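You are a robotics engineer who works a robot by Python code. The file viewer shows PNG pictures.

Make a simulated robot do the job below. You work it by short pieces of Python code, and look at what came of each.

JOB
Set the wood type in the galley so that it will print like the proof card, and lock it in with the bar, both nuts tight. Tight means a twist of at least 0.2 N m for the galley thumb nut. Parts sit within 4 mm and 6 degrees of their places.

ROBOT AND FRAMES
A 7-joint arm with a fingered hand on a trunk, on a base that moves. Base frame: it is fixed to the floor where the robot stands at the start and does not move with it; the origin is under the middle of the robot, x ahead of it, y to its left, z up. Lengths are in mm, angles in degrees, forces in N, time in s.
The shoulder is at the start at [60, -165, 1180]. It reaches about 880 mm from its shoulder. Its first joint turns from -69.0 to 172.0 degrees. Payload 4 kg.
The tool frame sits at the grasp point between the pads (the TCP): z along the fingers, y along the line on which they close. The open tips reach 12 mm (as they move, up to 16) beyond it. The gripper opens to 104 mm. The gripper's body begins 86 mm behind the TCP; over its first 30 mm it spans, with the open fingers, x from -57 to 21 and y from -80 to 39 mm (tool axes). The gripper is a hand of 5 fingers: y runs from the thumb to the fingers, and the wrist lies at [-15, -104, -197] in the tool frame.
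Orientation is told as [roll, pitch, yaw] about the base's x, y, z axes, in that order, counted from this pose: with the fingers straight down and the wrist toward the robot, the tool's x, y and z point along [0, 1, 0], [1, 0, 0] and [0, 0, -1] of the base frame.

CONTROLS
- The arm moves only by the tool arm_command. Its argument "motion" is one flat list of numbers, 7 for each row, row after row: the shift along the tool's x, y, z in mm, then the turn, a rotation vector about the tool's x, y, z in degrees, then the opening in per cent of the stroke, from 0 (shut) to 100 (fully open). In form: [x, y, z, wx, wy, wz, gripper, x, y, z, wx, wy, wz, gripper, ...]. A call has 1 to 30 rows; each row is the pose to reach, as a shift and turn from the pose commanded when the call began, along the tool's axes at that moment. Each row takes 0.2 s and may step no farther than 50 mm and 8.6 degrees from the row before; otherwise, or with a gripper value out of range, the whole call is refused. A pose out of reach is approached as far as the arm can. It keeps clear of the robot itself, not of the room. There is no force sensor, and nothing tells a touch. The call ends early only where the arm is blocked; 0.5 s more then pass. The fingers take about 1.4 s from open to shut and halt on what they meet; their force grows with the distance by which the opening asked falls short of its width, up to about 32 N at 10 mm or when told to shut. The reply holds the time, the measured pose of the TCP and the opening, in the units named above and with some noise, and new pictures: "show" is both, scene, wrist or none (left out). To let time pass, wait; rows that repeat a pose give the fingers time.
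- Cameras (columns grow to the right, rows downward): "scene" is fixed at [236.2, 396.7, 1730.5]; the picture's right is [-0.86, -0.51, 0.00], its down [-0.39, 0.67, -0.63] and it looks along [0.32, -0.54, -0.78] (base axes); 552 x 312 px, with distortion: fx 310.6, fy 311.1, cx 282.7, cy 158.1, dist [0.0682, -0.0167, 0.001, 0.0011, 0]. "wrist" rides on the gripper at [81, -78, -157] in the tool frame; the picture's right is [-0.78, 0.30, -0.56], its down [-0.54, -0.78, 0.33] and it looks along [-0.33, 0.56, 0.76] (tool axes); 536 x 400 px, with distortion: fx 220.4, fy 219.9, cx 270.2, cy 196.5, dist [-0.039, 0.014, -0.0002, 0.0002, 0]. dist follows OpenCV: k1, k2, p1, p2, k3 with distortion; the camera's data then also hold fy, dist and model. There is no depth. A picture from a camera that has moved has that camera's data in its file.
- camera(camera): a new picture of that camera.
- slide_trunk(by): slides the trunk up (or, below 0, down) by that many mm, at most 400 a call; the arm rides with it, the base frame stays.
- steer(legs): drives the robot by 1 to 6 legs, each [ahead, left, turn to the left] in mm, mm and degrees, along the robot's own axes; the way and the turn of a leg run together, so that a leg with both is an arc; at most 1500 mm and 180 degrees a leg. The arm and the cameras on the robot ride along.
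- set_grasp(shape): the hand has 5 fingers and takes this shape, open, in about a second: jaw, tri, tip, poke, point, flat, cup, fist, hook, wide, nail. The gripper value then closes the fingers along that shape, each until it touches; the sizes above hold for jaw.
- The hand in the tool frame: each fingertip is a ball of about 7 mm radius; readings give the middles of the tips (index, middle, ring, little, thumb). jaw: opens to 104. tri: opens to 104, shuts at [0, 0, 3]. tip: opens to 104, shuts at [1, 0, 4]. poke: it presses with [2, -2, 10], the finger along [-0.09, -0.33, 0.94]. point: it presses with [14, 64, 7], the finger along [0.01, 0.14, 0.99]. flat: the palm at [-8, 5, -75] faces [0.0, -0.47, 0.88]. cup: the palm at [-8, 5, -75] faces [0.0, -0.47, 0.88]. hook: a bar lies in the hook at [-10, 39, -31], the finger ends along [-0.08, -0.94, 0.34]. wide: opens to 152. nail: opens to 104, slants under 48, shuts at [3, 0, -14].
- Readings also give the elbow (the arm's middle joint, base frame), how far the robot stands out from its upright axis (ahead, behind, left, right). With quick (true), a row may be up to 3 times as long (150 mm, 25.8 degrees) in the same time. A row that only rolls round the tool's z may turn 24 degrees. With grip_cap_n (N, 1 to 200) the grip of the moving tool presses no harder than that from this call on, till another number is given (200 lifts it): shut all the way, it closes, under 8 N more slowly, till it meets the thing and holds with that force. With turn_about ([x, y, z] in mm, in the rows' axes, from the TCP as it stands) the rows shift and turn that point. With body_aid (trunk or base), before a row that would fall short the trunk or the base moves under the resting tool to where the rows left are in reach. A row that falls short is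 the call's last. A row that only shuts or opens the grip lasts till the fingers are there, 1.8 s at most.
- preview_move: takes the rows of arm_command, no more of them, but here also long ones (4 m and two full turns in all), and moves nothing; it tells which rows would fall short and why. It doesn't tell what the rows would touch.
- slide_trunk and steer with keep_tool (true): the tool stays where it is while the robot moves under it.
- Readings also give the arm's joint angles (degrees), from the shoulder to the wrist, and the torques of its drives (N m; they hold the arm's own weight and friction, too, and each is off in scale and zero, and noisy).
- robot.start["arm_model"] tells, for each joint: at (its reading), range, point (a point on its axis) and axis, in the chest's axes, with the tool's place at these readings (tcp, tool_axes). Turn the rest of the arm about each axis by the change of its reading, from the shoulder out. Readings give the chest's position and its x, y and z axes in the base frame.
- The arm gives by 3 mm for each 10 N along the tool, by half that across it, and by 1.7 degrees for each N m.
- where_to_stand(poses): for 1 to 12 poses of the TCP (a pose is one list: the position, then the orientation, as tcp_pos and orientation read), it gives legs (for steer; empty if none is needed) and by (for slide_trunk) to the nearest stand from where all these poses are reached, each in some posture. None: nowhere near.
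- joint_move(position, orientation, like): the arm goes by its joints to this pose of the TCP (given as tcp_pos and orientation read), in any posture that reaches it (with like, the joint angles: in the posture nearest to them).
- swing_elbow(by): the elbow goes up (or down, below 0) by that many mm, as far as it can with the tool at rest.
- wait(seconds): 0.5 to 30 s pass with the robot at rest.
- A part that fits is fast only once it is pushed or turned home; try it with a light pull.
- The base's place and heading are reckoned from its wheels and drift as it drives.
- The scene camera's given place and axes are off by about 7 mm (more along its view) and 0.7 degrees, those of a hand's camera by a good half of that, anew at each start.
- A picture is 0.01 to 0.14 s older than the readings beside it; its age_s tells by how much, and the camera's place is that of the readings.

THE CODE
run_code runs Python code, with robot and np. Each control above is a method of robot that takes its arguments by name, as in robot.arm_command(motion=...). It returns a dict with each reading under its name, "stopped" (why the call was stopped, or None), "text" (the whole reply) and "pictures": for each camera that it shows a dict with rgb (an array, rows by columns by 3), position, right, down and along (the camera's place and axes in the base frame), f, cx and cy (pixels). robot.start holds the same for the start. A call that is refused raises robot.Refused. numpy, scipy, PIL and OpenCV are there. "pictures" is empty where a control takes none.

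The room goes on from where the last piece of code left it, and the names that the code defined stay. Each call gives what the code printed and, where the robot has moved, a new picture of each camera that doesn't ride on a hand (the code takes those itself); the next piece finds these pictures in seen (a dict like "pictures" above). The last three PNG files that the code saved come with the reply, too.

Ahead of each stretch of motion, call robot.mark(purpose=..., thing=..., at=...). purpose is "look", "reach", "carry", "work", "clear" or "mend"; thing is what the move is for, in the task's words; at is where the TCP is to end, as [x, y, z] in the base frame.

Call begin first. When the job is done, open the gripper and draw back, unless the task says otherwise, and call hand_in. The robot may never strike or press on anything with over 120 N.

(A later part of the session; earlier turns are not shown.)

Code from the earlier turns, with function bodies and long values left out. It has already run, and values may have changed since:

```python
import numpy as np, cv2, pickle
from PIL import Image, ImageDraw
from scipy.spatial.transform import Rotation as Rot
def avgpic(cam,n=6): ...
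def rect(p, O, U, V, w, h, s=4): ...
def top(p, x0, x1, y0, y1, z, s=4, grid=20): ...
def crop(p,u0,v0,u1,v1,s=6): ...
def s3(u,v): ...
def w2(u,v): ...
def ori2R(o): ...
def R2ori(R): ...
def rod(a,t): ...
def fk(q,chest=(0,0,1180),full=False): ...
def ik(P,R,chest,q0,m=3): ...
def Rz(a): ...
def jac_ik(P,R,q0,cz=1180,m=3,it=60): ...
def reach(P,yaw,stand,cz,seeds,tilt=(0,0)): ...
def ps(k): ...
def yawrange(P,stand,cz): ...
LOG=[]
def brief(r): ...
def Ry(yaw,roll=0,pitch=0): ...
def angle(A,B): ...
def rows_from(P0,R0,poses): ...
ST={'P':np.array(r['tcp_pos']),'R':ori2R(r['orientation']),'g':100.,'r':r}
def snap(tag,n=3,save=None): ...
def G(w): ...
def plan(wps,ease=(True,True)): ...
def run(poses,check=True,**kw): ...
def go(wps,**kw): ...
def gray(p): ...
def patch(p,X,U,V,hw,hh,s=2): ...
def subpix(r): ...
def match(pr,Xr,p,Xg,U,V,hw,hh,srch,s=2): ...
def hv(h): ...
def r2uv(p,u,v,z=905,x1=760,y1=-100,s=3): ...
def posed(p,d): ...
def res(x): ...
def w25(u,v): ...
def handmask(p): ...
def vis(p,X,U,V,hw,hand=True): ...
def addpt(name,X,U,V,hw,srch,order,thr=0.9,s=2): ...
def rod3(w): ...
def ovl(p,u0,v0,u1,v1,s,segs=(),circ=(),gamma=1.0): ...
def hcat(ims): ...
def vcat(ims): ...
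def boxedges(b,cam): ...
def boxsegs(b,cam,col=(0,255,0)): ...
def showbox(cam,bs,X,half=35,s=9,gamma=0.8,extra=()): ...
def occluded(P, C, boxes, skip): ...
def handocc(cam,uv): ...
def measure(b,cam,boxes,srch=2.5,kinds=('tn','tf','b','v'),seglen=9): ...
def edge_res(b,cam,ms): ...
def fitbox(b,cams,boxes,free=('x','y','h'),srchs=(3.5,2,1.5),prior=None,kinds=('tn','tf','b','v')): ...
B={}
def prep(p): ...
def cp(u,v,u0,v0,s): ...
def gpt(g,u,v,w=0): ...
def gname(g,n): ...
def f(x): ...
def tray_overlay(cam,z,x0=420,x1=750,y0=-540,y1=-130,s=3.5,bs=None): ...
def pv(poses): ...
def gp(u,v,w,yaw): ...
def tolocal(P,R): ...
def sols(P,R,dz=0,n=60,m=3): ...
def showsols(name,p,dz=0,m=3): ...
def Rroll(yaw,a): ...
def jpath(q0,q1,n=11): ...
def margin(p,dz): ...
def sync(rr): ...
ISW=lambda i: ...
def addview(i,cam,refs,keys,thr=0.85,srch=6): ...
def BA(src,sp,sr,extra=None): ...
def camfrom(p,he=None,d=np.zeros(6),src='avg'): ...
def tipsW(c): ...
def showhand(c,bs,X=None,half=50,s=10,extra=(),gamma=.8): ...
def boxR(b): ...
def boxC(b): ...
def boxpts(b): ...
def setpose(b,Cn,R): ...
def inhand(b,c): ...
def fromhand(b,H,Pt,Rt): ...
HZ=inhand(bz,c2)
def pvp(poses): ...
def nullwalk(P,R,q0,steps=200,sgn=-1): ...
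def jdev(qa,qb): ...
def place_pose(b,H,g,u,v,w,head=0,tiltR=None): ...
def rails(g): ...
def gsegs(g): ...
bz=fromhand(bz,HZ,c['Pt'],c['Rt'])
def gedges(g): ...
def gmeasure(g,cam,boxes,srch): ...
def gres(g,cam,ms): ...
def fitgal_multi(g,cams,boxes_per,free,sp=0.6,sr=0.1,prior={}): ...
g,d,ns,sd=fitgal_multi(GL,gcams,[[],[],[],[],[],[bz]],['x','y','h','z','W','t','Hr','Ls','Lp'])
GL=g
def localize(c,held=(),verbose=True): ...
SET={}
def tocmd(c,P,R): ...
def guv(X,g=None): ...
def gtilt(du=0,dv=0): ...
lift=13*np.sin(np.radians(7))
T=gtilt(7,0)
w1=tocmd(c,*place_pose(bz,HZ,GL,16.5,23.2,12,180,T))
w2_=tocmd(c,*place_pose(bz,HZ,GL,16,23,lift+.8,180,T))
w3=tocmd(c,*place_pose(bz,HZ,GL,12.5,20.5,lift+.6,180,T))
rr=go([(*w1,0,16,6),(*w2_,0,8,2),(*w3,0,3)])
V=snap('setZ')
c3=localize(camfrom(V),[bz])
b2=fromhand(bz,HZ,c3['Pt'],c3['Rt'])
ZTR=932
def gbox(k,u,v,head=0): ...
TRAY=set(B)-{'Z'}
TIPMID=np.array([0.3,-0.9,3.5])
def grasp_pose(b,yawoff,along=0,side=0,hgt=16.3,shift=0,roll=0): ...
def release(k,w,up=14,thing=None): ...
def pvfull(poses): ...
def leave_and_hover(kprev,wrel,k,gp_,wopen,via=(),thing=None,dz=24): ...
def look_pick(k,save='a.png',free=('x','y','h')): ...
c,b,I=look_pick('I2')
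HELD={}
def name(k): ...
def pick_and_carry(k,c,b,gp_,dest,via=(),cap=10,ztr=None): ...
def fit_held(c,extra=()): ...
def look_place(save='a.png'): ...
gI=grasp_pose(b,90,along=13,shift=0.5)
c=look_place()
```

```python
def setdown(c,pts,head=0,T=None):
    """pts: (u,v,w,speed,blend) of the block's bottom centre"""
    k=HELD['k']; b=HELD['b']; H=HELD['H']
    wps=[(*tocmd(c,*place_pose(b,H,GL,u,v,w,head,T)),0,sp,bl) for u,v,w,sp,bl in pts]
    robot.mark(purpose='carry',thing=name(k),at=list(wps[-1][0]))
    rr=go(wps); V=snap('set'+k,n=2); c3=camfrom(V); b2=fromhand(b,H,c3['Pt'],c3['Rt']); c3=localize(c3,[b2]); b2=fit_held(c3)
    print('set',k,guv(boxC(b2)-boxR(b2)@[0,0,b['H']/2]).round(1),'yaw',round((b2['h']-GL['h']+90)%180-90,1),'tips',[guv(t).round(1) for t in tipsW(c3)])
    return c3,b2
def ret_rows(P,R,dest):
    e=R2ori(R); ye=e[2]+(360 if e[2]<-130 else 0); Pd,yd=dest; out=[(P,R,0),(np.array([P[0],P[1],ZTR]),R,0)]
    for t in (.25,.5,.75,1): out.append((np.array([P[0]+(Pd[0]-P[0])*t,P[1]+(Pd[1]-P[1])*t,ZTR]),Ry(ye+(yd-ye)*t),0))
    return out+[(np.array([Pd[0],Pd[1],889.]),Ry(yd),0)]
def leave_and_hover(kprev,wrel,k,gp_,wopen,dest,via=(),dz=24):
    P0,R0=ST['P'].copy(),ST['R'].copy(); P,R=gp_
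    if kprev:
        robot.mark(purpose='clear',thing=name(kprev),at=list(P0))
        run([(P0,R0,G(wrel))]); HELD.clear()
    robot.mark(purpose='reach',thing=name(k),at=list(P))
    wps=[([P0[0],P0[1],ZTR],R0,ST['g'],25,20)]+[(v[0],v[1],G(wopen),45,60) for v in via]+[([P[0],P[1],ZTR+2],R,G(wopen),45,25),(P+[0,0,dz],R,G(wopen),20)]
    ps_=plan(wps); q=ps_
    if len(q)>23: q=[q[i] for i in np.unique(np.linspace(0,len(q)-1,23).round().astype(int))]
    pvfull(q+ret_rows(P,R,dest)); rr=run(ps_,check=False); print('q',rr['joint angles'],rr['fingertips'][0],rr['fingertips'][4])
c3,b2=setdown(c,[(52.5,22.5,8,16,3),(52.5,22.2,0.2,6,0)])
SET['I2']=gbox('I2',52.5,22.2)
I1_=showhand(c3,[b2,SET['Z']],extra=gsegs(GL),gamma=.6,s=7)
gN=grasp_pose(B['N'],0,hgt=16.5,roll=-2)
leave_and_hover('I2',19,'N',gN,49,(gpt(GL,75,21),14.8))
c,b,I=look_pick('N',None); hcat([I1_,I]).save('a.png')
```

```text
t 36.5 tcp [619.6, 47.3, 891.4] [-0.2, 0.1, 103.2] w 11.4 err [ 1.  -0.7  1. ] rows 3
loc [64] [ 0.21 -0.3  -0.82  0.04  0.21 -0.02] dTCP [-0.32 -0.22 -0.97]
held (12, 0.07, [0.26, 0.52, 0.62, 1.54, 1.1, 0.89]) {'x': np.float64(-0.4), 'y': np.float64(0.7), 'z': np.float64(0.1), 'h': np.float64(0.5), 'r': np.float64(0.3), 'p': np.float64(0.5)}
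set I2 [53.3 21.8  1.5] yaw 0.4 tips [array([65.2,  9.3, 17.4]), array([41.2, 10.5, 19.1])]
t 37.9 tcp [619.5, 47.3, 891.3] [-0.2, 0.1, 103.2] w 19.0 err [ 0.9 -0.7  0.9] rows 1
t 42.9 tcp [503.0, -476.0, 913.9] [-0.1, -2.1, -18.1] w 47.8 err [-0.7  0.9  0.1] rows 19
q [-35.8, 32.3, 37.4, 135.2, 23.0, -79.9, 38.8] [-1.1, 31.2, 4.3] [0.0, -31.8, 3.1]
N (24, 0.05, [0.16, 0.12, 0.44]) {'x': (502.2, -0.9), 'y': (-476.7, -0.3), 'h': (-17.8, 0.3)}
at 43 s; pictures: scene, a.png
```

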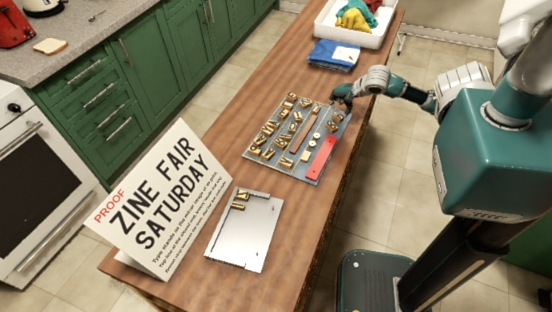

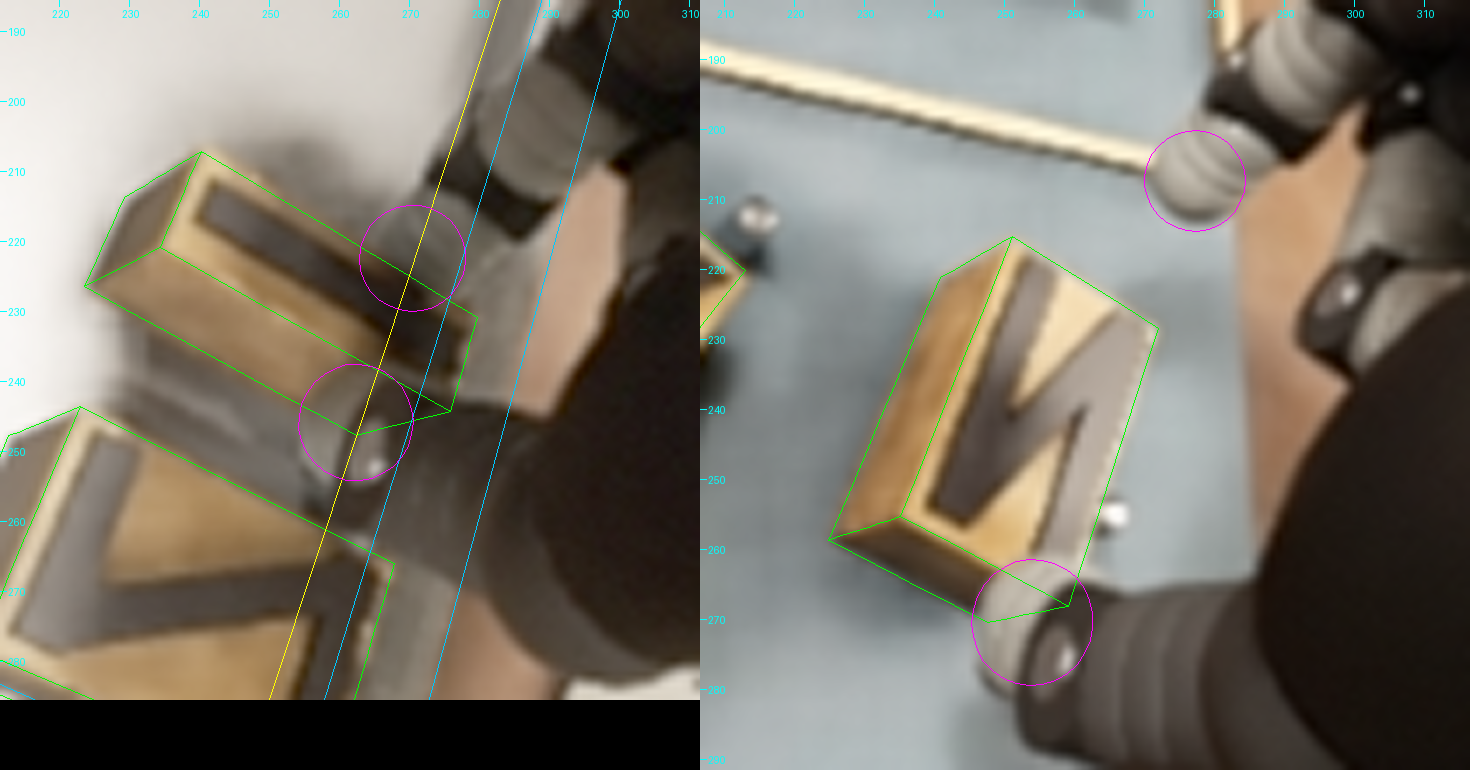

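```python
T5=gtilt(0,5); L5=21*np.sin(np.radians(5))
pick_and_carry('N',c,b,grasp_pose(b,0,hgt=16.5,roll=-2),lambda b,H:place_pose(b,H,GL,77,24,28,0,T5))
c=look_place()
```

```text
t 45.1 tcp [502.8, -475.5, 890.0] [-0.1, -1.9, -17.6] w 37.3 err [-0.9  2.2  0.1] rows 4
tips [0.5, 25.2, 4.0] [-0.3, -26.9, 3.0]
t 49.3 tcp [596.6, 66.9, 918.2] [0.2, -6.9, 15.0] w 37.1 err [0.4 0.6 0.8] rows 16
q [37.3, 6.8, -46.4, 94.4, -3.4, -88.5, 52.1]
held (18, 0.04, [0.35, 0.37, 0.61, 0.5, 0.53, 1.12]) {'x': np.float64(-0.4), 'y': np.float64(0.2), 'z': np.float64(0.1), 'h': np.float64(-0.0), 'r': np.float64(-0.2), 'p': np.float64(-0.0)}
loc [44] [0.19 0.53 0.33 0.08 0.02 0.  ] dTCP [0.15 0.74 0.23]
held (13, 0.03, [0.67, 0.24, 0.58, 0.73, 0.76, 1.4]) {'x': np.float64(-0.1), 'y': np.float64(-0.2), 'z': np.float64(-0.0), 'h': np.float64(-0.2), 'r': np.float64(0.1), 'p': np.float64(0.3)}
H [ 0.2 -0.8  9.3] at [78.  24.7 39.5]
   Z None [14.1 21.9] 0.7
   I2 None [52.5 22.2] 0.0
at 49 s; pictures: scene, a.png
```

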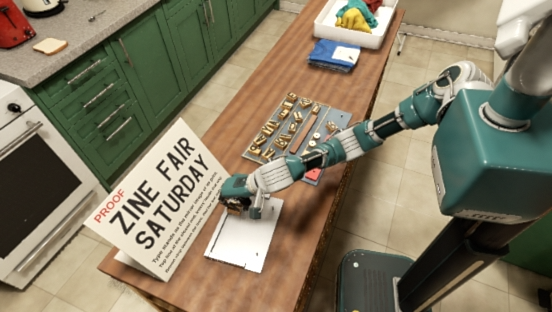

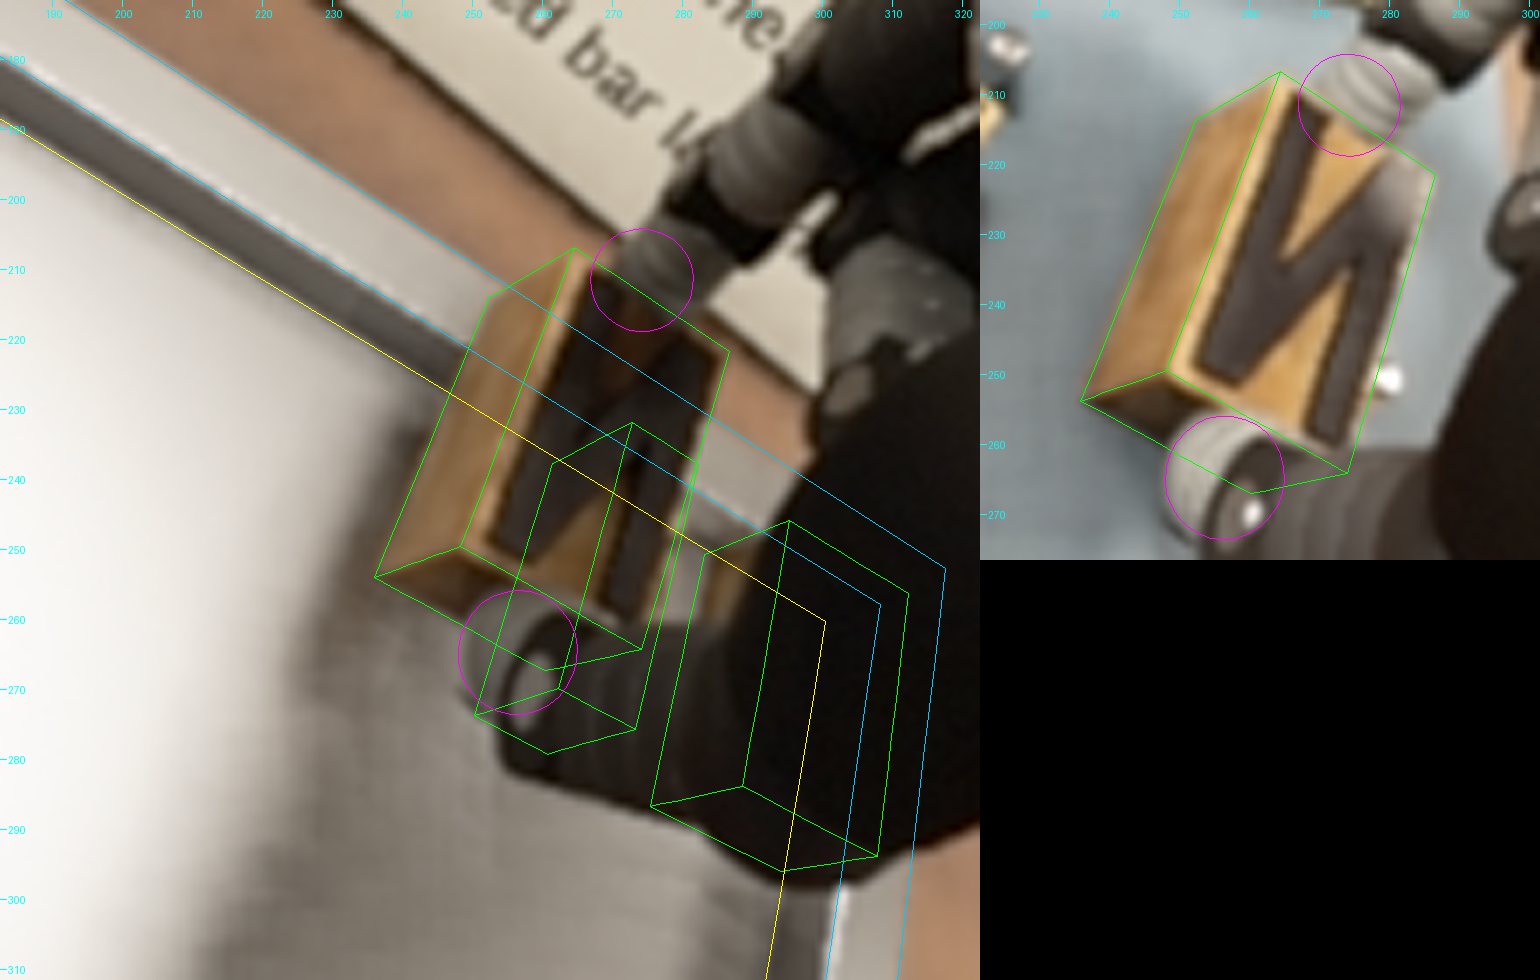

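```python
def fit_held(c,extra=()):
    b=fromhand(HELD['b'],HELD['H'],c['Pt'],c['Rt']); b0=dict(b)
    o=fitbox(b,[c],list(extra),free=('x','y','z','h','r','p'),srchs=(3,2,1.5),prior={'x':1.5,'y':1.5,'z':.6,'h':2.5,'r':1.5,'p':1.5})
    print('held',o and o[:2],{a:round(float(b[a]-b0[a]),1) for a in 'xyzhrp'})
    return b
c3,b2=setdown(c,[(77,23,L5+1.0,14,5),(54,22.3,L5+.8,9,2),(51.3,20.5,L5+.4,3,0)],0,T5)
showhand(c3,[b2],extra=gsegs(GL),gamma=.6,s=9).save('a.png')
gE=grasp_pose(B['E'],90,hgt=16)
print(R2ori(gE[1]))
```

```text
t 50.8 tcp [604.4, 42.6, 891.5] [-0.1, -7.4, 14.9] w 37.1 err [-1.7  1.3  0.8] rows 6
loc [39] [ 0.38 -0.19 -0.52  0.02 -0.05  0.18] dTCP [ 0.67  0.21 -0.44]
held (14, 0.03) {'x': -0.1, 'y': 0.9, 'z': -0.0, 'h': -0.3, 'r': 0.4, 'p': 0.0}
set N [53.3 21.7  2. ] yaw -0.3 tips [array([52.8, -2.3, 21.2]), array([52.7, 49.9, 15.5])]
[   0.            0.         -103.02404423]
at 51 s; pictures: scene, a.png
```

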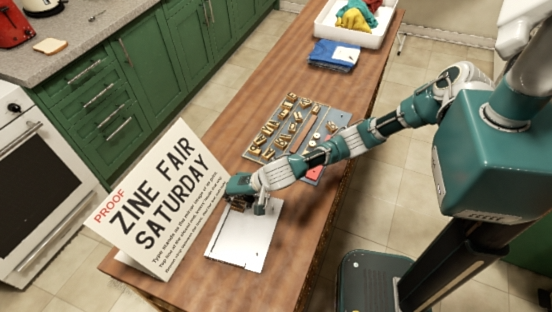

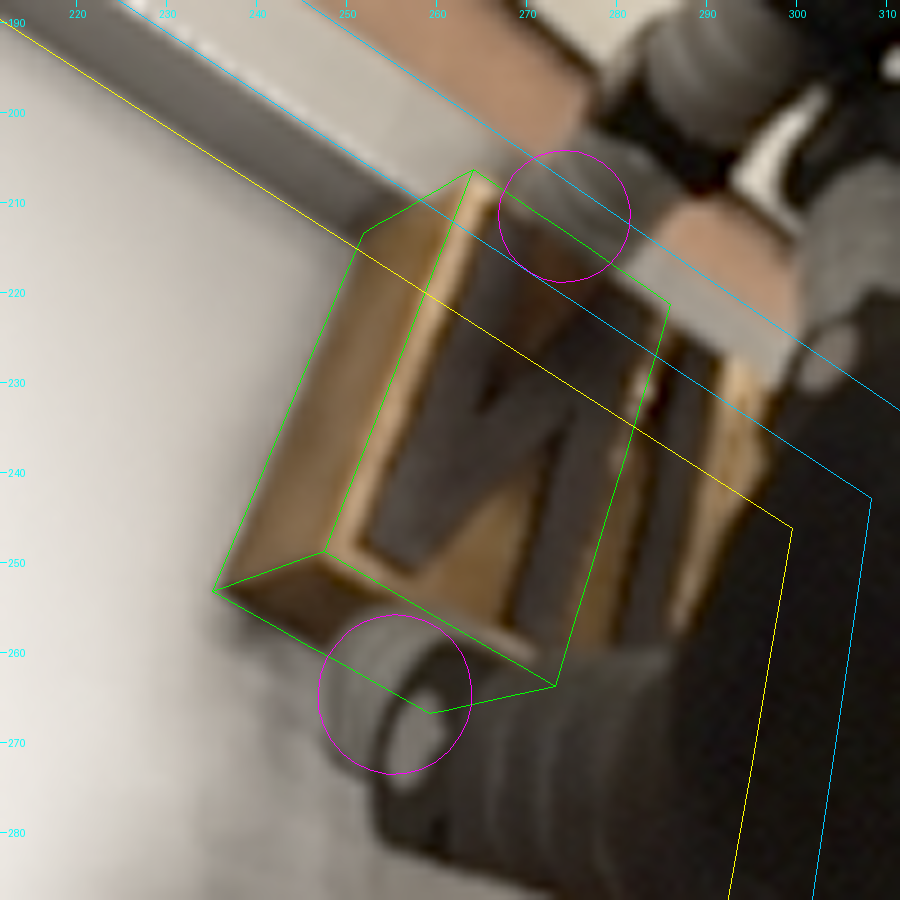

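```python
SET['N']=gbox('N',53.1,21.7); SET['I2']=gbox('I2',33.6,21.9)
gE=grasp_pose(B['E'],90,hgt=16)
leave_and_hover('N',49,'E',gE,33,(gpt(GL,98,21),104.8))
c,b,I=look_pick('E')
```

```text
t 52.5 tcp [606.5, 40.6, 890.2] [-0.2, -7.4, 14.8] w 48.4 err [ 0.4 -0.7 -0.5] rows 1
t 56.6 tcp [711.7, -487.7, 912.7] [-0.1, 0.0, -102.9] w 35.5 err [ 0.  -1.4 -0.6] rows 18
q [42.1, 11.6, 32.1, 70.4, -52.9, -105.9, 75.3] [1.3, 23.8, 4.0] [-0.8, -24.9, 3.4]
E (14, 0.1, [0.16, 0.32, 1.08]) {'x': (713.6, 1.4), 'y': (-485.8, -0.3), 'h': (167.6, 0.6)}
at 57 s; pictures: scene, a.png
```

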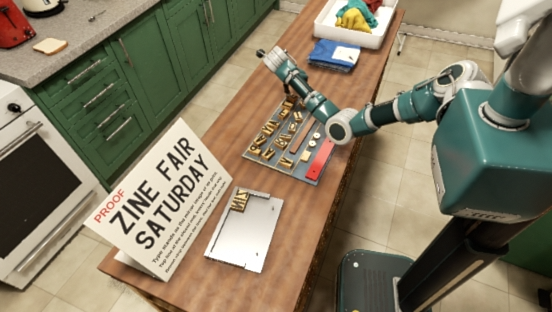

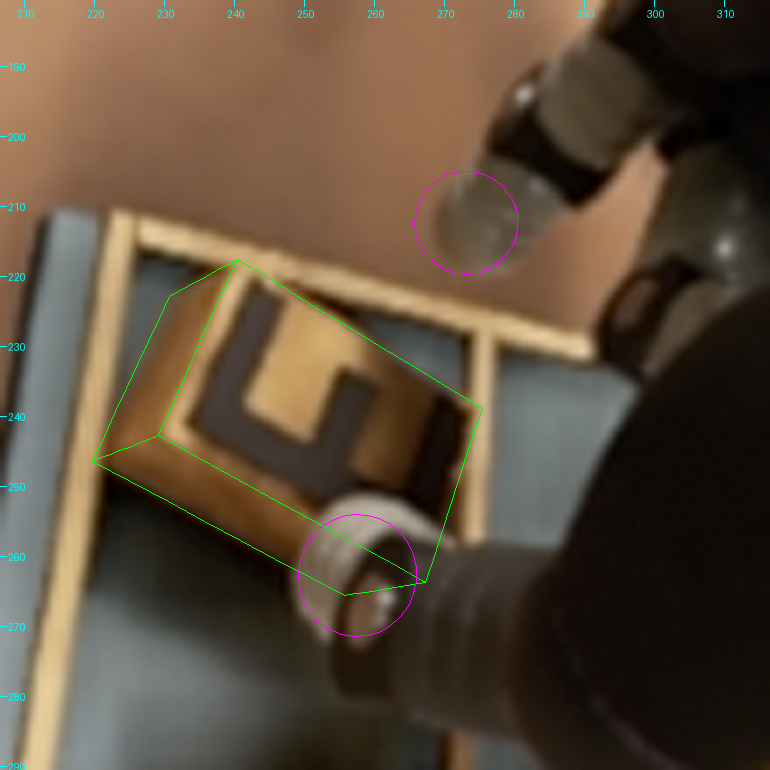

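```python
for rr in LOG[-12:]: print(rr['t'],rr['elbow'],rr['tcp_pos'],rr['chest position'][2])
S=avgpic('scene',3); crop(S,230,20,470,200,6).save('a.png')
```

```text
26.2 [451.8, -299.6, 1050.7] [626.6, 11.3, 890.6] 1248.1
29.4 [360.5, -562.3, 1096.9] [665.7, -435.0, 914.4] 1249.3
31.7 [362.8, -558.7, 1085.1] [664.2, -434.6, 889.7] 1249.3
35.6 [447.5, -286.9, 1047.8] [617.0, 46.5, 917.4] 1247.1
36.5 [441.9, -286.9, 1039.7] [619.6, 47.3, 891.4] 1247.1
37.9 [441.9, -286.9, 1039.7] [619.5, 47.3, 891.3] 1247.1
42.9 [106.9, -559.9, 1009.8] [503.0, -476.0, 913.9] 1247.8
45.1 [95.4, -551.2, 1005.4] [502.8, -475.5, 890.0] 1247.8
49.3 [384.2, -263.9, 988.4] [596.6, 66.9, 918.2] 1249.1
50.8 [377.9, -294.8, 978.9] [604.4, 42.6, 891.5] 1248.8
52.5 [377.9, -294.8, 978.9] [606.5, 40.6, 890.2] 1248.8
56.6 [421.2, -308.3, 1012.7] [711.7, -487.7, 912.7] 1246.4
at 57 s; pictures: a.png
```

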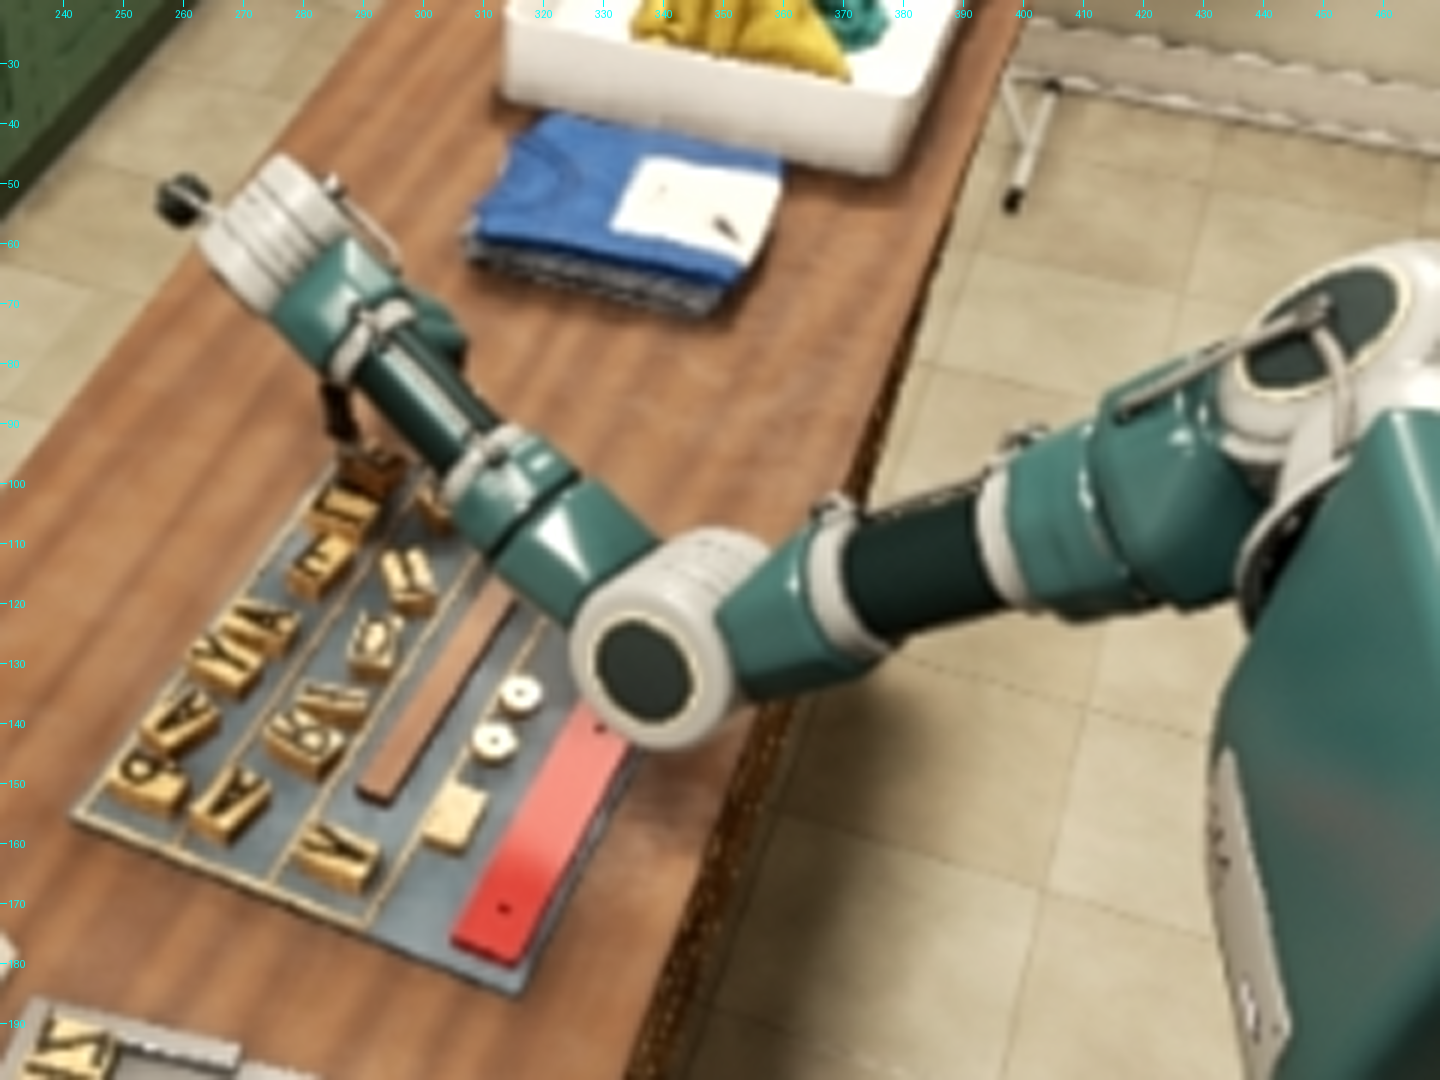

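```python
pick_and_carry('E',c,b,grasp_pose(b,90,hgt=15.5),lambda b,H:place_pose(b,H,GL,98,24,28,0))
c=look_place()
```

```text
t 58.6 tcp [713.5, -485.5, 887.8] [-0.1, 0.0, -102.4] w 24.5 err [ 0.7 -0.5 -1.6] rows 4
tips [0.5, 17.1, 4.5] [0.3, -19.5, 1.8]
PREVIEW would fall short: row 25 (row 25: the arm would meet the robot's body; short by 14.0 mm and 226.0 degrees; another posture of the arm reaches the last pose; with body_aid the robot looks for a place from which the rows are in reach)
Traceback (most recent call last):
  File "code46", line 2, in <module>
    pick_and_carry('E',c,b,grasp_pose(b,90,hgt=15.5),lambda b,H:place_pose(b,H,GL,98,24,28,0))
    ~~~~~~~~~~~~~~^^^^^^^^^^^^^^^^^^^^^^^^^^^^^^^^^^^^^^^^^^^^^^^^^^^^^^^^^^^^^^^^^^^^^^^^^^^^
  File "code40", line 19, in pick_and_carry
    ps_=plan(wps); pvfull(ps_+[(Pd-[0,0,26],Rd,0)]); rr=run(ps_,check=False); print('q',rr['joint angles'])
                   ~~~~~~^^^^^^^^^^^^^^^^^^^^^^^^^^
  File "code39", line 18, in pvfull
    if 'every row' not in t: print('PREVIEW',t); raise RuntimeError('unreachable')
                                                 ^^^^^^^^^^^^^^^^^^^^^^^^^^^^^^^^^
RuntimeError: unreachable
at 59 s; pictures: scene
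```

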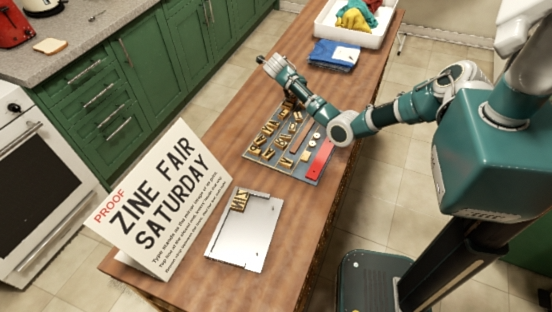

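```python
def rows_from(P0,R0,poses):
    out=[]; prev=np.zeros(3)
    for P,R,g in poses:
        w=np.degrees(Rot.from_matrix(R0.T@R).as_rotvec()); n=np.linalg.norm(w)
        if n>1e-6:
            w2=w*(n-360)/n
            if np.linalg.norm(w2-prev)<np.linalg.norm(w-prev): w=w2
        prev=w
        out+=list(R0.T@(np.asarray(P,float)-P0))+list(w)+[float(np.clip(g,0,100))]
    return [round(float(v),3) for v in out]
def carry(dest,via=(),ztr=None):
    ztr=ztr or ZTR
    Pd,Rd=dest(HELD['b'],HELD['H']); P,R=ST['P'],ST['R']
    robot.mark(purpose='carry',thing=name(HELD['k']),at=list(Pd))
    wps=[([P[0],P[1],ztr+6],R,0,25,18)]+[(v[0],v[1],0,45,60) for v in via]+[([Pd[0],Pd[1],max(ztr,Pd[2]+6)],Rd,0,45,25),(Pd,Rd,0,20)]
    ps_=plan(wps); pvfull(ps_+[(Pd-[0,0,26],Rd,0)]); rr=run(ps_,check=False); print('q',rr['joint angles'])
carry(lambda b,H:place_pose(b,H,GL,98,24,28,0))
c=look_place()
```

```text
t 65.1 tcp [593.0, 88.9, 916.7] [0.1, -0.1, 104.8] w 22.9 err [0.2 1.2 0.2] rows 30
q [49.7, 7.7, -36.5, 68.2, 61.6, -82.2, -49.4]
held (9, 0.06) {'x': -0.0, 'y': 0.2, 'z': -0.0, 'h': 0.2, 'r': 0.0, 'p': -0.0}
loc [58] [ 0.3  -0.11  0.48 -0.17 -0.01 -0.05] dTCP [ 0.41 -0.62  0.21]
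held (7, 0.02) {'x': -0.0, 'y': 0.5, 'z': 0.0, 'h': -0.5, 'r': 1.0, 'p': -0.1}
H [0.1 0.1 8.4] at [98.3 24.  39.1]
   I2 (6, 0.01, [0.25, 0.18, 0.83]) [35.7 21.3] -0.2
   N (7, 0.08, [0.25, 0.21, 1.08]) [53.7 22. ] 0.1
at 65 s; pictures: scene, a.png
```

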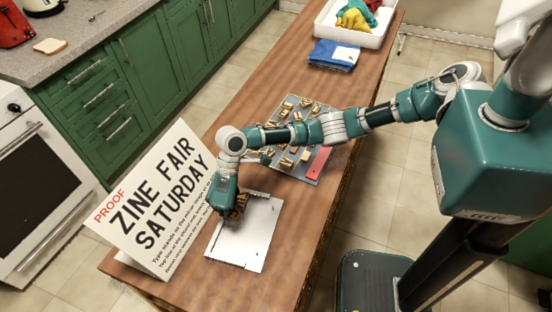

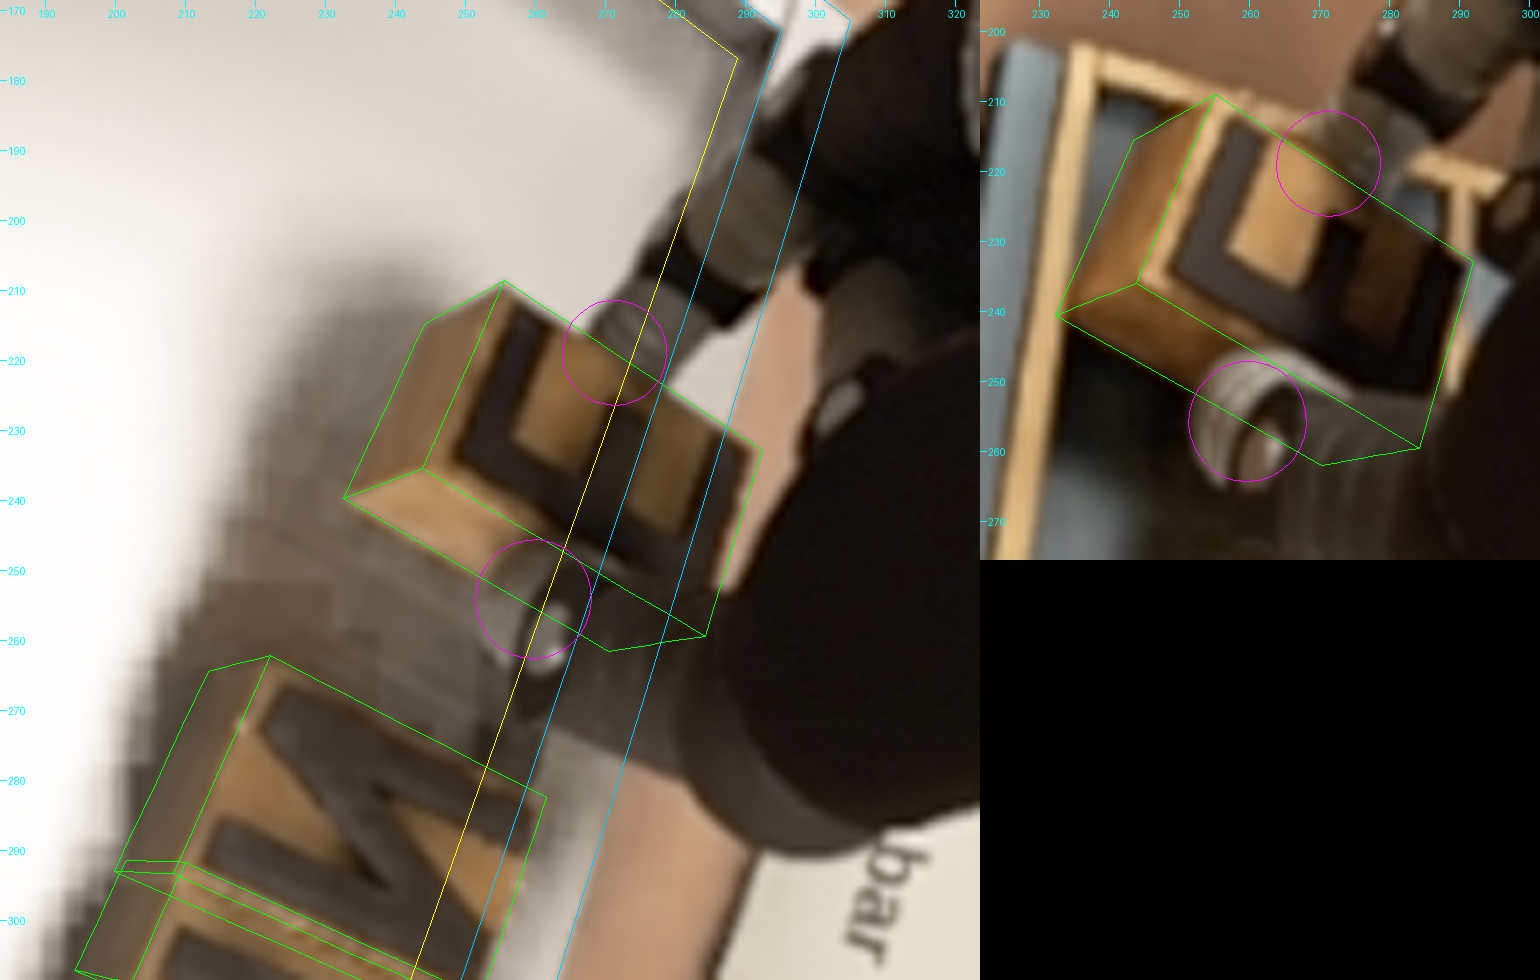

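```python
def gtop(c,u0,u1,v0,v1,w=21.3,s=8,gamma=.7,bs=None,grid=10):
    U,V=hv(GL['h']); q=dict(c); q['rgb']=255*(np.clip(c['rgb'],0,255)/255.)**gamma
    I=Image.fromarray(rect(q,gpt(GL,u1,v0,w),-V,-U,u1-u0,v1-v0,s)); d=ImageDraw.Draw(I)
    for u in range(int(np.ceil(u0/grid))*grid,int(u1)+1,grid): d.line([((u1-u)*s,0),((u1-u)*s,8)],fill=(0,255,255)); d.text(((u1-u)*s-6,10),str(u),fill=(0,255,255))
    for v in range(int(np.ceil(v0/grid))*grid,int(v1)+1,grid): d.line([(0,(v-v0)*s),(8,(v-v0)*s)],fill=(0,255,255)); d.text((10,(v-v0)*s-5),str(v),fill=(0,255,255))
    for b in bs or []:
        P=[guv(p) for p in boxpts(b)[4:]]; qq=[((u1-p[0])*s,(p[1]-v0)*s) for p in P]; d.line(qq+qq[:1],fill=(0,255,0))
    return I
vcat([gtop(c,-30,90,-20,60,21.3,10,.6),gtop(c,-30,90,-20,30,13.3,10,.6)]).save('a.png')
```

```text
at 65 s; pictures: a.png
```

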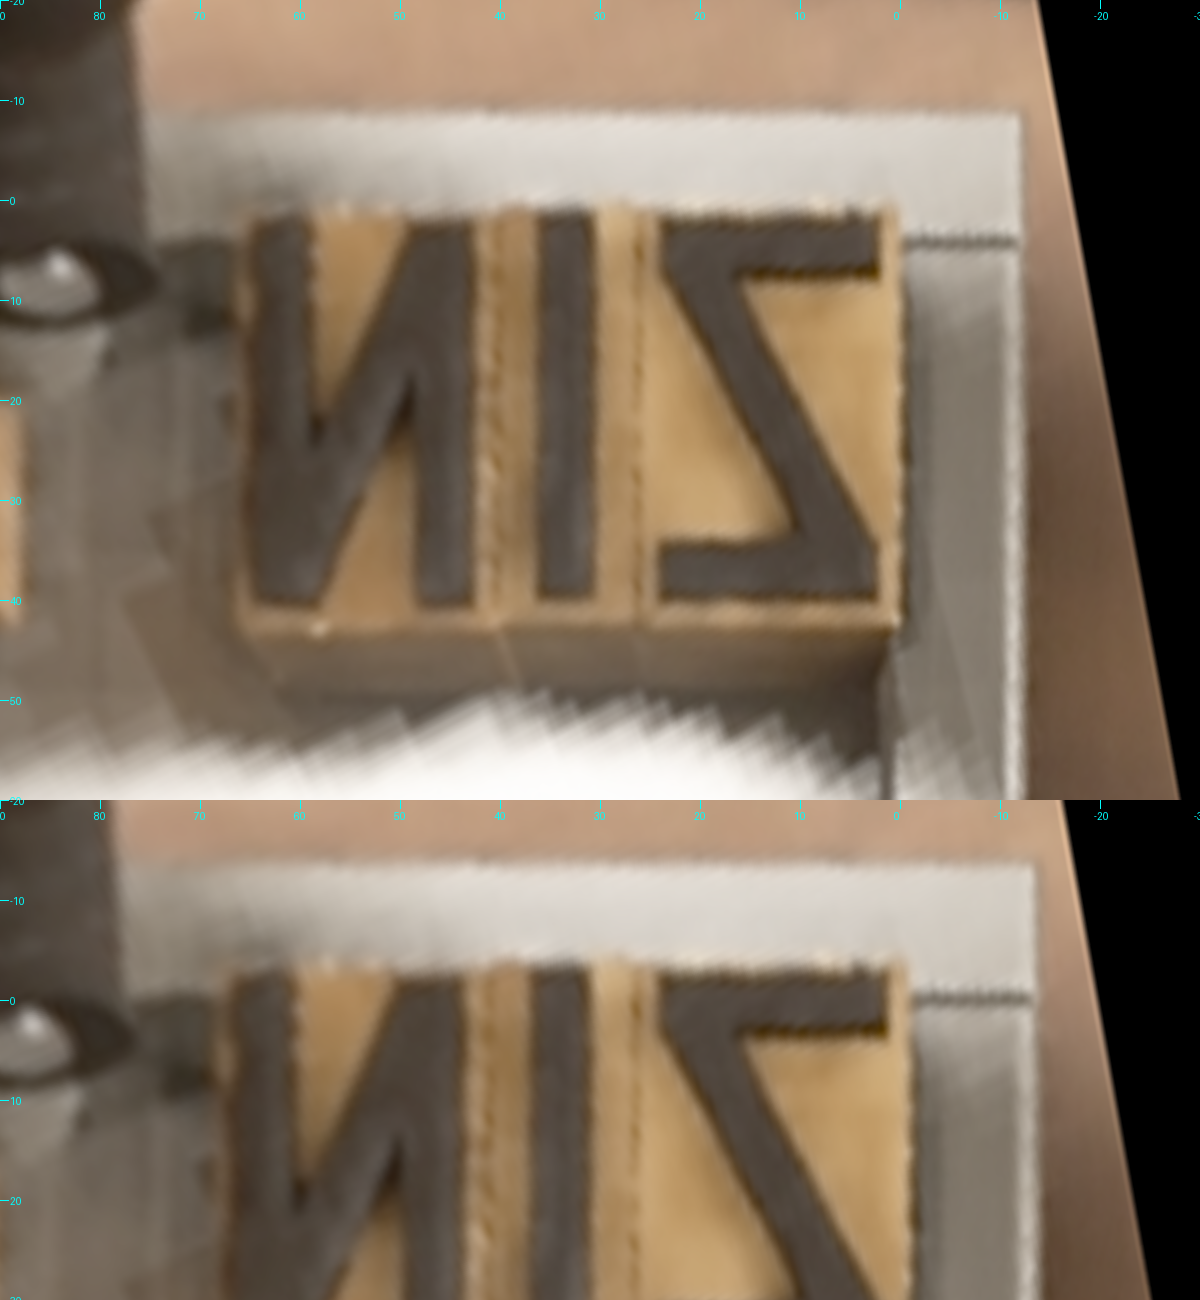

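```python
for k in ('I1','I2'): B[k]['W']=14
SET['Z']=gbox('Z',13.1,21.5,180); SET['I2']=gbox('I2',33.2,21.5); SET['N']=gbox('N',53.3,21.7)
def side_push(k,uleft,wopen=33):
    """block released from a cross grip; forefinger pushes it right till its right face is at uleft"""
    robot.mark(purpose='clear',thing=name(k),at=list(ST['P']))
    rr=run([(ST['P'],ST['R'],G(wopen))]); V=snap('rel'+k,n=2); c=camfrom(V); b=dict(SET[k]); c=localize(c,[])
    o=fitbox(b,[c],[],srchs=(2,1.5),prior={'x':1,'y':1,'h':2}); print(o,guv(boxC(b)).round(1),round((b['h']-GL['h']+90)%180-90,1))
    ti=np.array([0.6,np.clip(c['tips'][0][1],21,24),4.]); X0=guv(c['Pt']+c['Rt']@ti); print('index',X0.round(1),c['tips'][0],c['tips'][4])
    R=Ry(GL['h']+90)@rod3([20,0,0]); ue=uleft+26+6.8-1.0
    w=[tocmd(c,gpt(GL,u,21.3,h)-R@ti,R) for u,h in ((X0[0],14.5),(ue+3,14),(ue,14))]
    robot.mark(purpose='work',thing=name(k),at=list(w[-1][0]))
    rr=go([(*w[0],ST['g'],45,0),(*w[1],ST['g'],9,1),(*w[2],ST['g'],3,0)])
    V=snap('push'+k,n=2); c=camfrom(V); SET[k]=gbox(k,uleft+13,21.6); c=localize(c,[]); b=dict(SET[k])
    o=fitbox(b,[c],[],srchs=(3,2,1.5),prior={'x':2,'y':2,'h':3}); print(o,guv(boxC(b)).round(1),round((b['h']-GL['h']+90)%180-90,1),[guv(t).round(1) for t in tipsW(c)])
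    HELD.clear(); return c,b
c3,b2=setdown(c,[(98.3,22,8,16,3),(98.3,21.0,0.0,6,0)])
SET['E']=gbox('E',98.3,21.5)
c,b=side_push('E',66.4)
hcat([showhand(c,[b],extra=gsegs(GL),gamma=.6,s=7,half=55),gtop(c,-20,120,-20,70,21.3,6,.6)]).save('a.png')
```

```text
t 66.1 tcp [595.4, 88.1, 888.7] [0.0, 0.9, 105.1] w 22.9 err [-0.3 -0.4  0.6] rows 3
loc [46] [ 1.04 -0.3   0.68  0.07  0.11  0.04] dTCP [ 0.67 -0.07  0.68]
held (7, 0.11) {'x': 0.1, 'y': 1.8, 'z': 0.0, 'h': 1.3, 'r': 0.2, 'p': -0.5}
set E [99.2 20.5  0.9] yaw 1.3 tips [array([114.4,  21.7,  15.2]), array([79.5, 21.1, 16.9])]
t 67.4 tcp [595.5, 88.3, 888.5] [0.0, 0.9, 105.1] w 33.4 err [-0.2 -0.2  0.4] rows 1
loc [50] [ 0.89 -0.21  0.54  0.07  0.11 -0.  ] dTCP [ 0.59 -0.01  0.54]
(8, 0.08, [0.33, 0.54, 1.2]) [96.7 21.4 10.6] -0.7
index [120.3  21.7  15.2] [-0.4 22.8  5.1] [  0.1 -22.    2.2]
t 69.4 tcp [601.8, 70.0, 893.6] [0.0, 20.1, 104.9] w 33.7 err [ 0.9  0.2 -0.5] rows 7
loc [60] [-0.19  0.05  0.47 -0.18  0.03  0.11] dTCP [-0.36 -0.36  0.31]
(5, 0.03, [0.2, 0.65, 1.52]) [79.3 22.1 10.6] -0.7 [array([98.4, 19.9, 12.6]), array([54.2, 20.5, 29.7])]
at 69 s; pictures: scene, a.png
```

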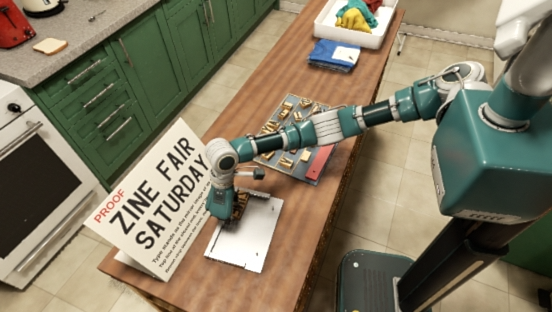

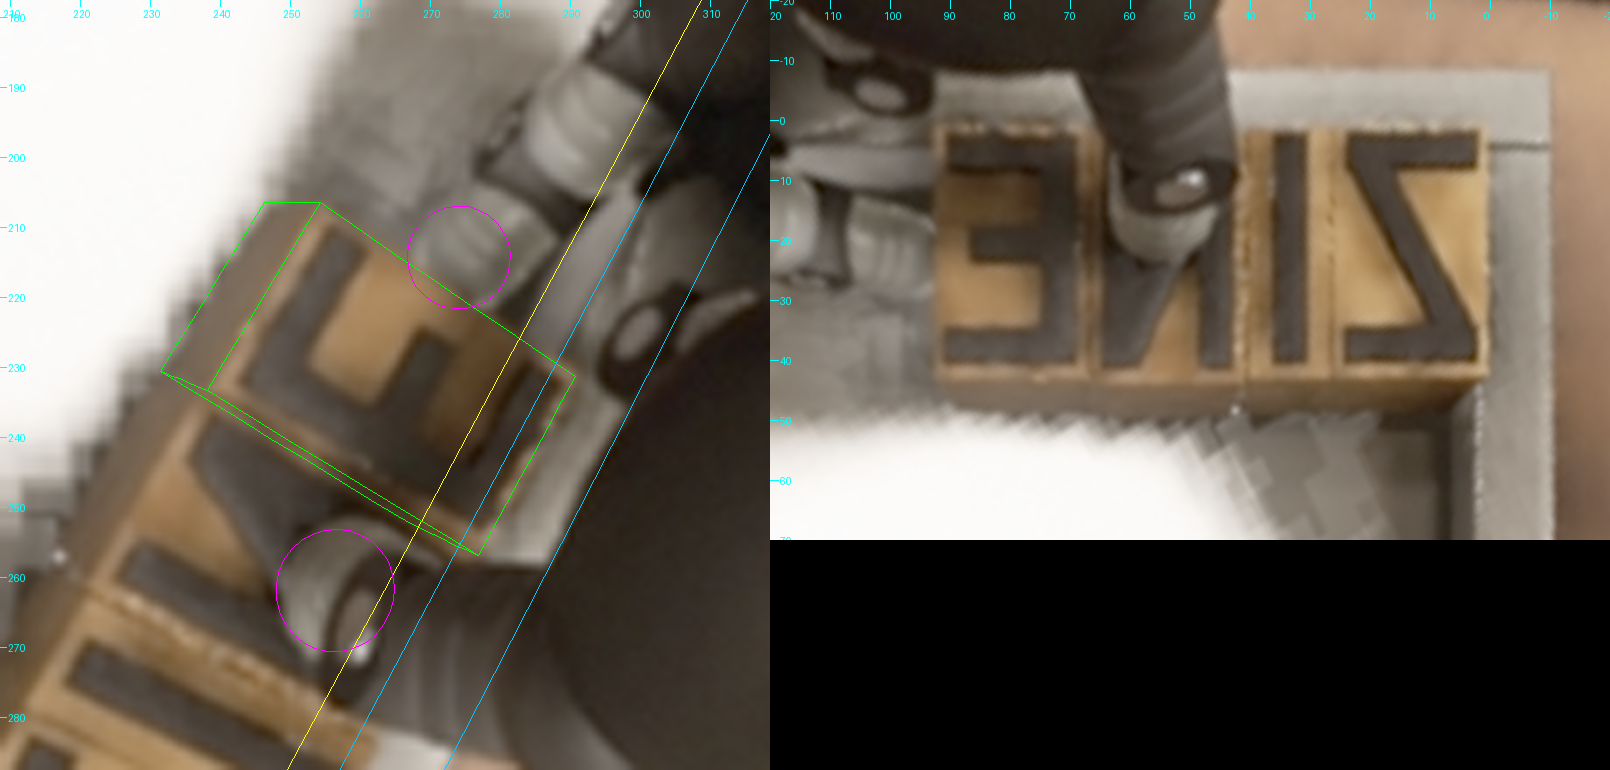

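```python
def leave_and_hover(kprev,wrel,k,gp_,wopen,dest,via=(),dz=24,back=None):
    P0,R0=ST['P'].copy(),ST['R'].copy(); P,R=gp_
    if kprev:
        robot.mark(purpose='clear',thing=name(kprev),at=list(P0))
        run([(P0,R0,G(wrel))]); HELD.clear()
    robot.mark(purpose='reach',thing=name(k),at=list(P))
    wps=[]
    if back is not None: P0=P0+back; wps.append((P0+[0,0,1],R0,ST['g'],10,3))
    wps+=[([P0[0],P0[1],ZTR],R0,ST['g'],25,20)]+[(v[0],v[1],G(wopen),45,60) for v in via]+[([P[0],P[1],ZTR+2],R,G(wopen),45,25),(P+[0,0,dz],R,G(wopen),20)]
    ps_=plan(wps); q=ps_
    if len(q)>23: q=[q[i] for i in np.unique(np.linspace(0,len(q)-1,23).round().astype(int))]
    pvfull(q+ret_rows(P,R,dest)); rr=run(ps_,check=False); print('q',rr['joint angles'],rr['elbow'],rr['fingertips'][0],rr['fingertips'][4])
gU,gV=hv(GL['h'])
gS=grasp_pose(B['sp'],0,hgt=9.5,roll=-1.5)
leave_and_hover(None,33,'sp',gS,49,(gpt(GL,106,42),14.8),back=gV*3)
c,b,I=look_pick('sp',None,free=('x','y','h','W','L','H'))
hcat([I,top(c,490,550,-280,-200,883.1,9,10)]).save('a.png')
```

```text
t 72.0 tcp [520.8, -240.0, 905.9] [0.1, -1.4, 97.1] w 48.6 err [ 0.9 -1.3 -0.9] rows 11
q [7.0, 55.6, -11.3, 112.5, 86.5, -75.4, -51.1] [318.5, -564.5, 1057.8] [0.3, 30.9, 3.6] [-0.4, -31.9, 3.0]
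sp (16, 0.07, [0.44, 0.53, 0.62, 0.45, 0.67, 1.02]) {'x': (519.5, -0.3), 'y': (-239.5, -0.0), 'h': (97.4, 0.3), 'W': (25.4, -0.6), 'L': (42.2, 0.2), 'H': (12.9, -0.4)}
at 72 s; pictures: scene, a.png
```

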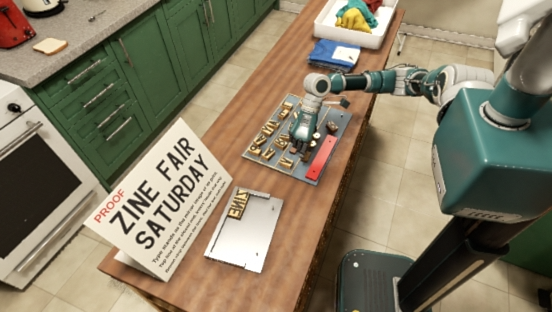

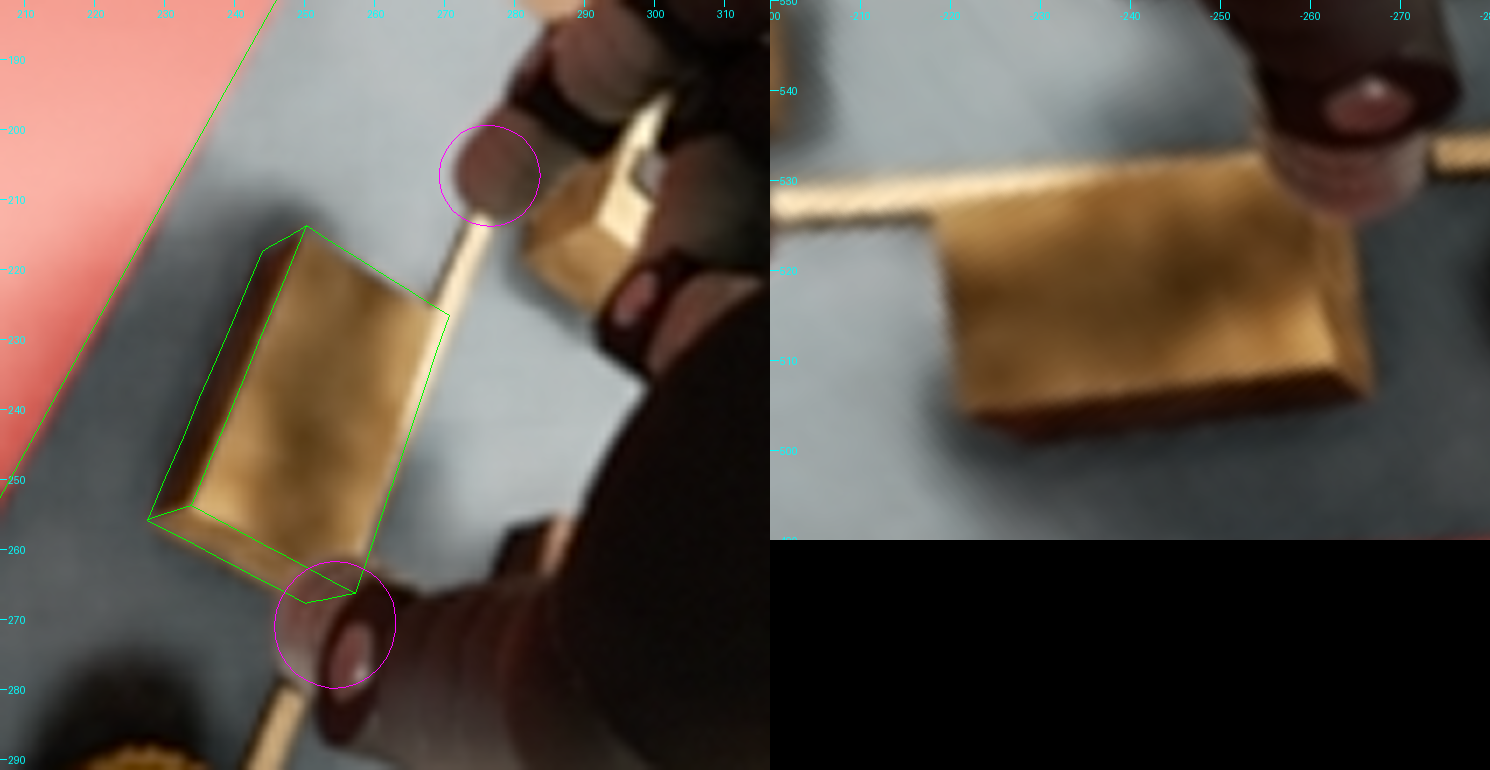

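```python
b['x']-=0.7; b.update(W=24,L=42,H=13.2); B['sp']=dict(b)
pick_and_carry('sp',c,b,grasp_pose(b,0,hgt=9.5,roll=-1.5),lambda b,H:place_pose(b,H,GL,107,42,28,0))
c=look_place()
bb=fromhand(HELD['b'],HELD['H'],c['Pt'],c['Rt']); print(fitbox(bb,[c],[],free=('x','y','W'),srchs=(2,1.5)),bb['W'])
```

```text
t 74.3 tcp [518.2, -238.5, 883.3] [-0.1, -1.7, 97.6] w 37.4 err [-0.1 -0.8 -0. ] rows 4
tips [-0.3, 26.9, 4.5] [0.2, -26.4, 3.0]
t 77.6 tcp [573.9, 91.1, 911.4] [0.4, -1.4, 14.6] w 37.3 err [ 0.9 -0.1  0.9] rows 14
q [40.0, 3.2, -48.4, 90.3, 0.5, -92.3, 54.3]
held (7, 0.08) {'x': 0.9, 'y': 0.1, 'z': 0.1, 'h': -2.1, 'r': -0.0, 'p': -0.3}
loc [59] [ 0.28  0.42  0.68 -0.02  0.1   0.02] dTCP [0.03 0.42 0.52]
held (11, 0.07) {'x': 0.0, 'y': 0.2, 'z': -0.1, 'h': 2.1, 'r': -0.6, 'p': 0.7}
H [-0.4 -0.2  6.4] at [106.8  41.5  35.8]
   N None [53.3 21.7] 0.0
   E None [79.4 21.6] 0.0
(11, 0.07, [0.67, 0.35, 0.67]) 23.780949546347923
at 78 s; pictures: scene, a.png
```

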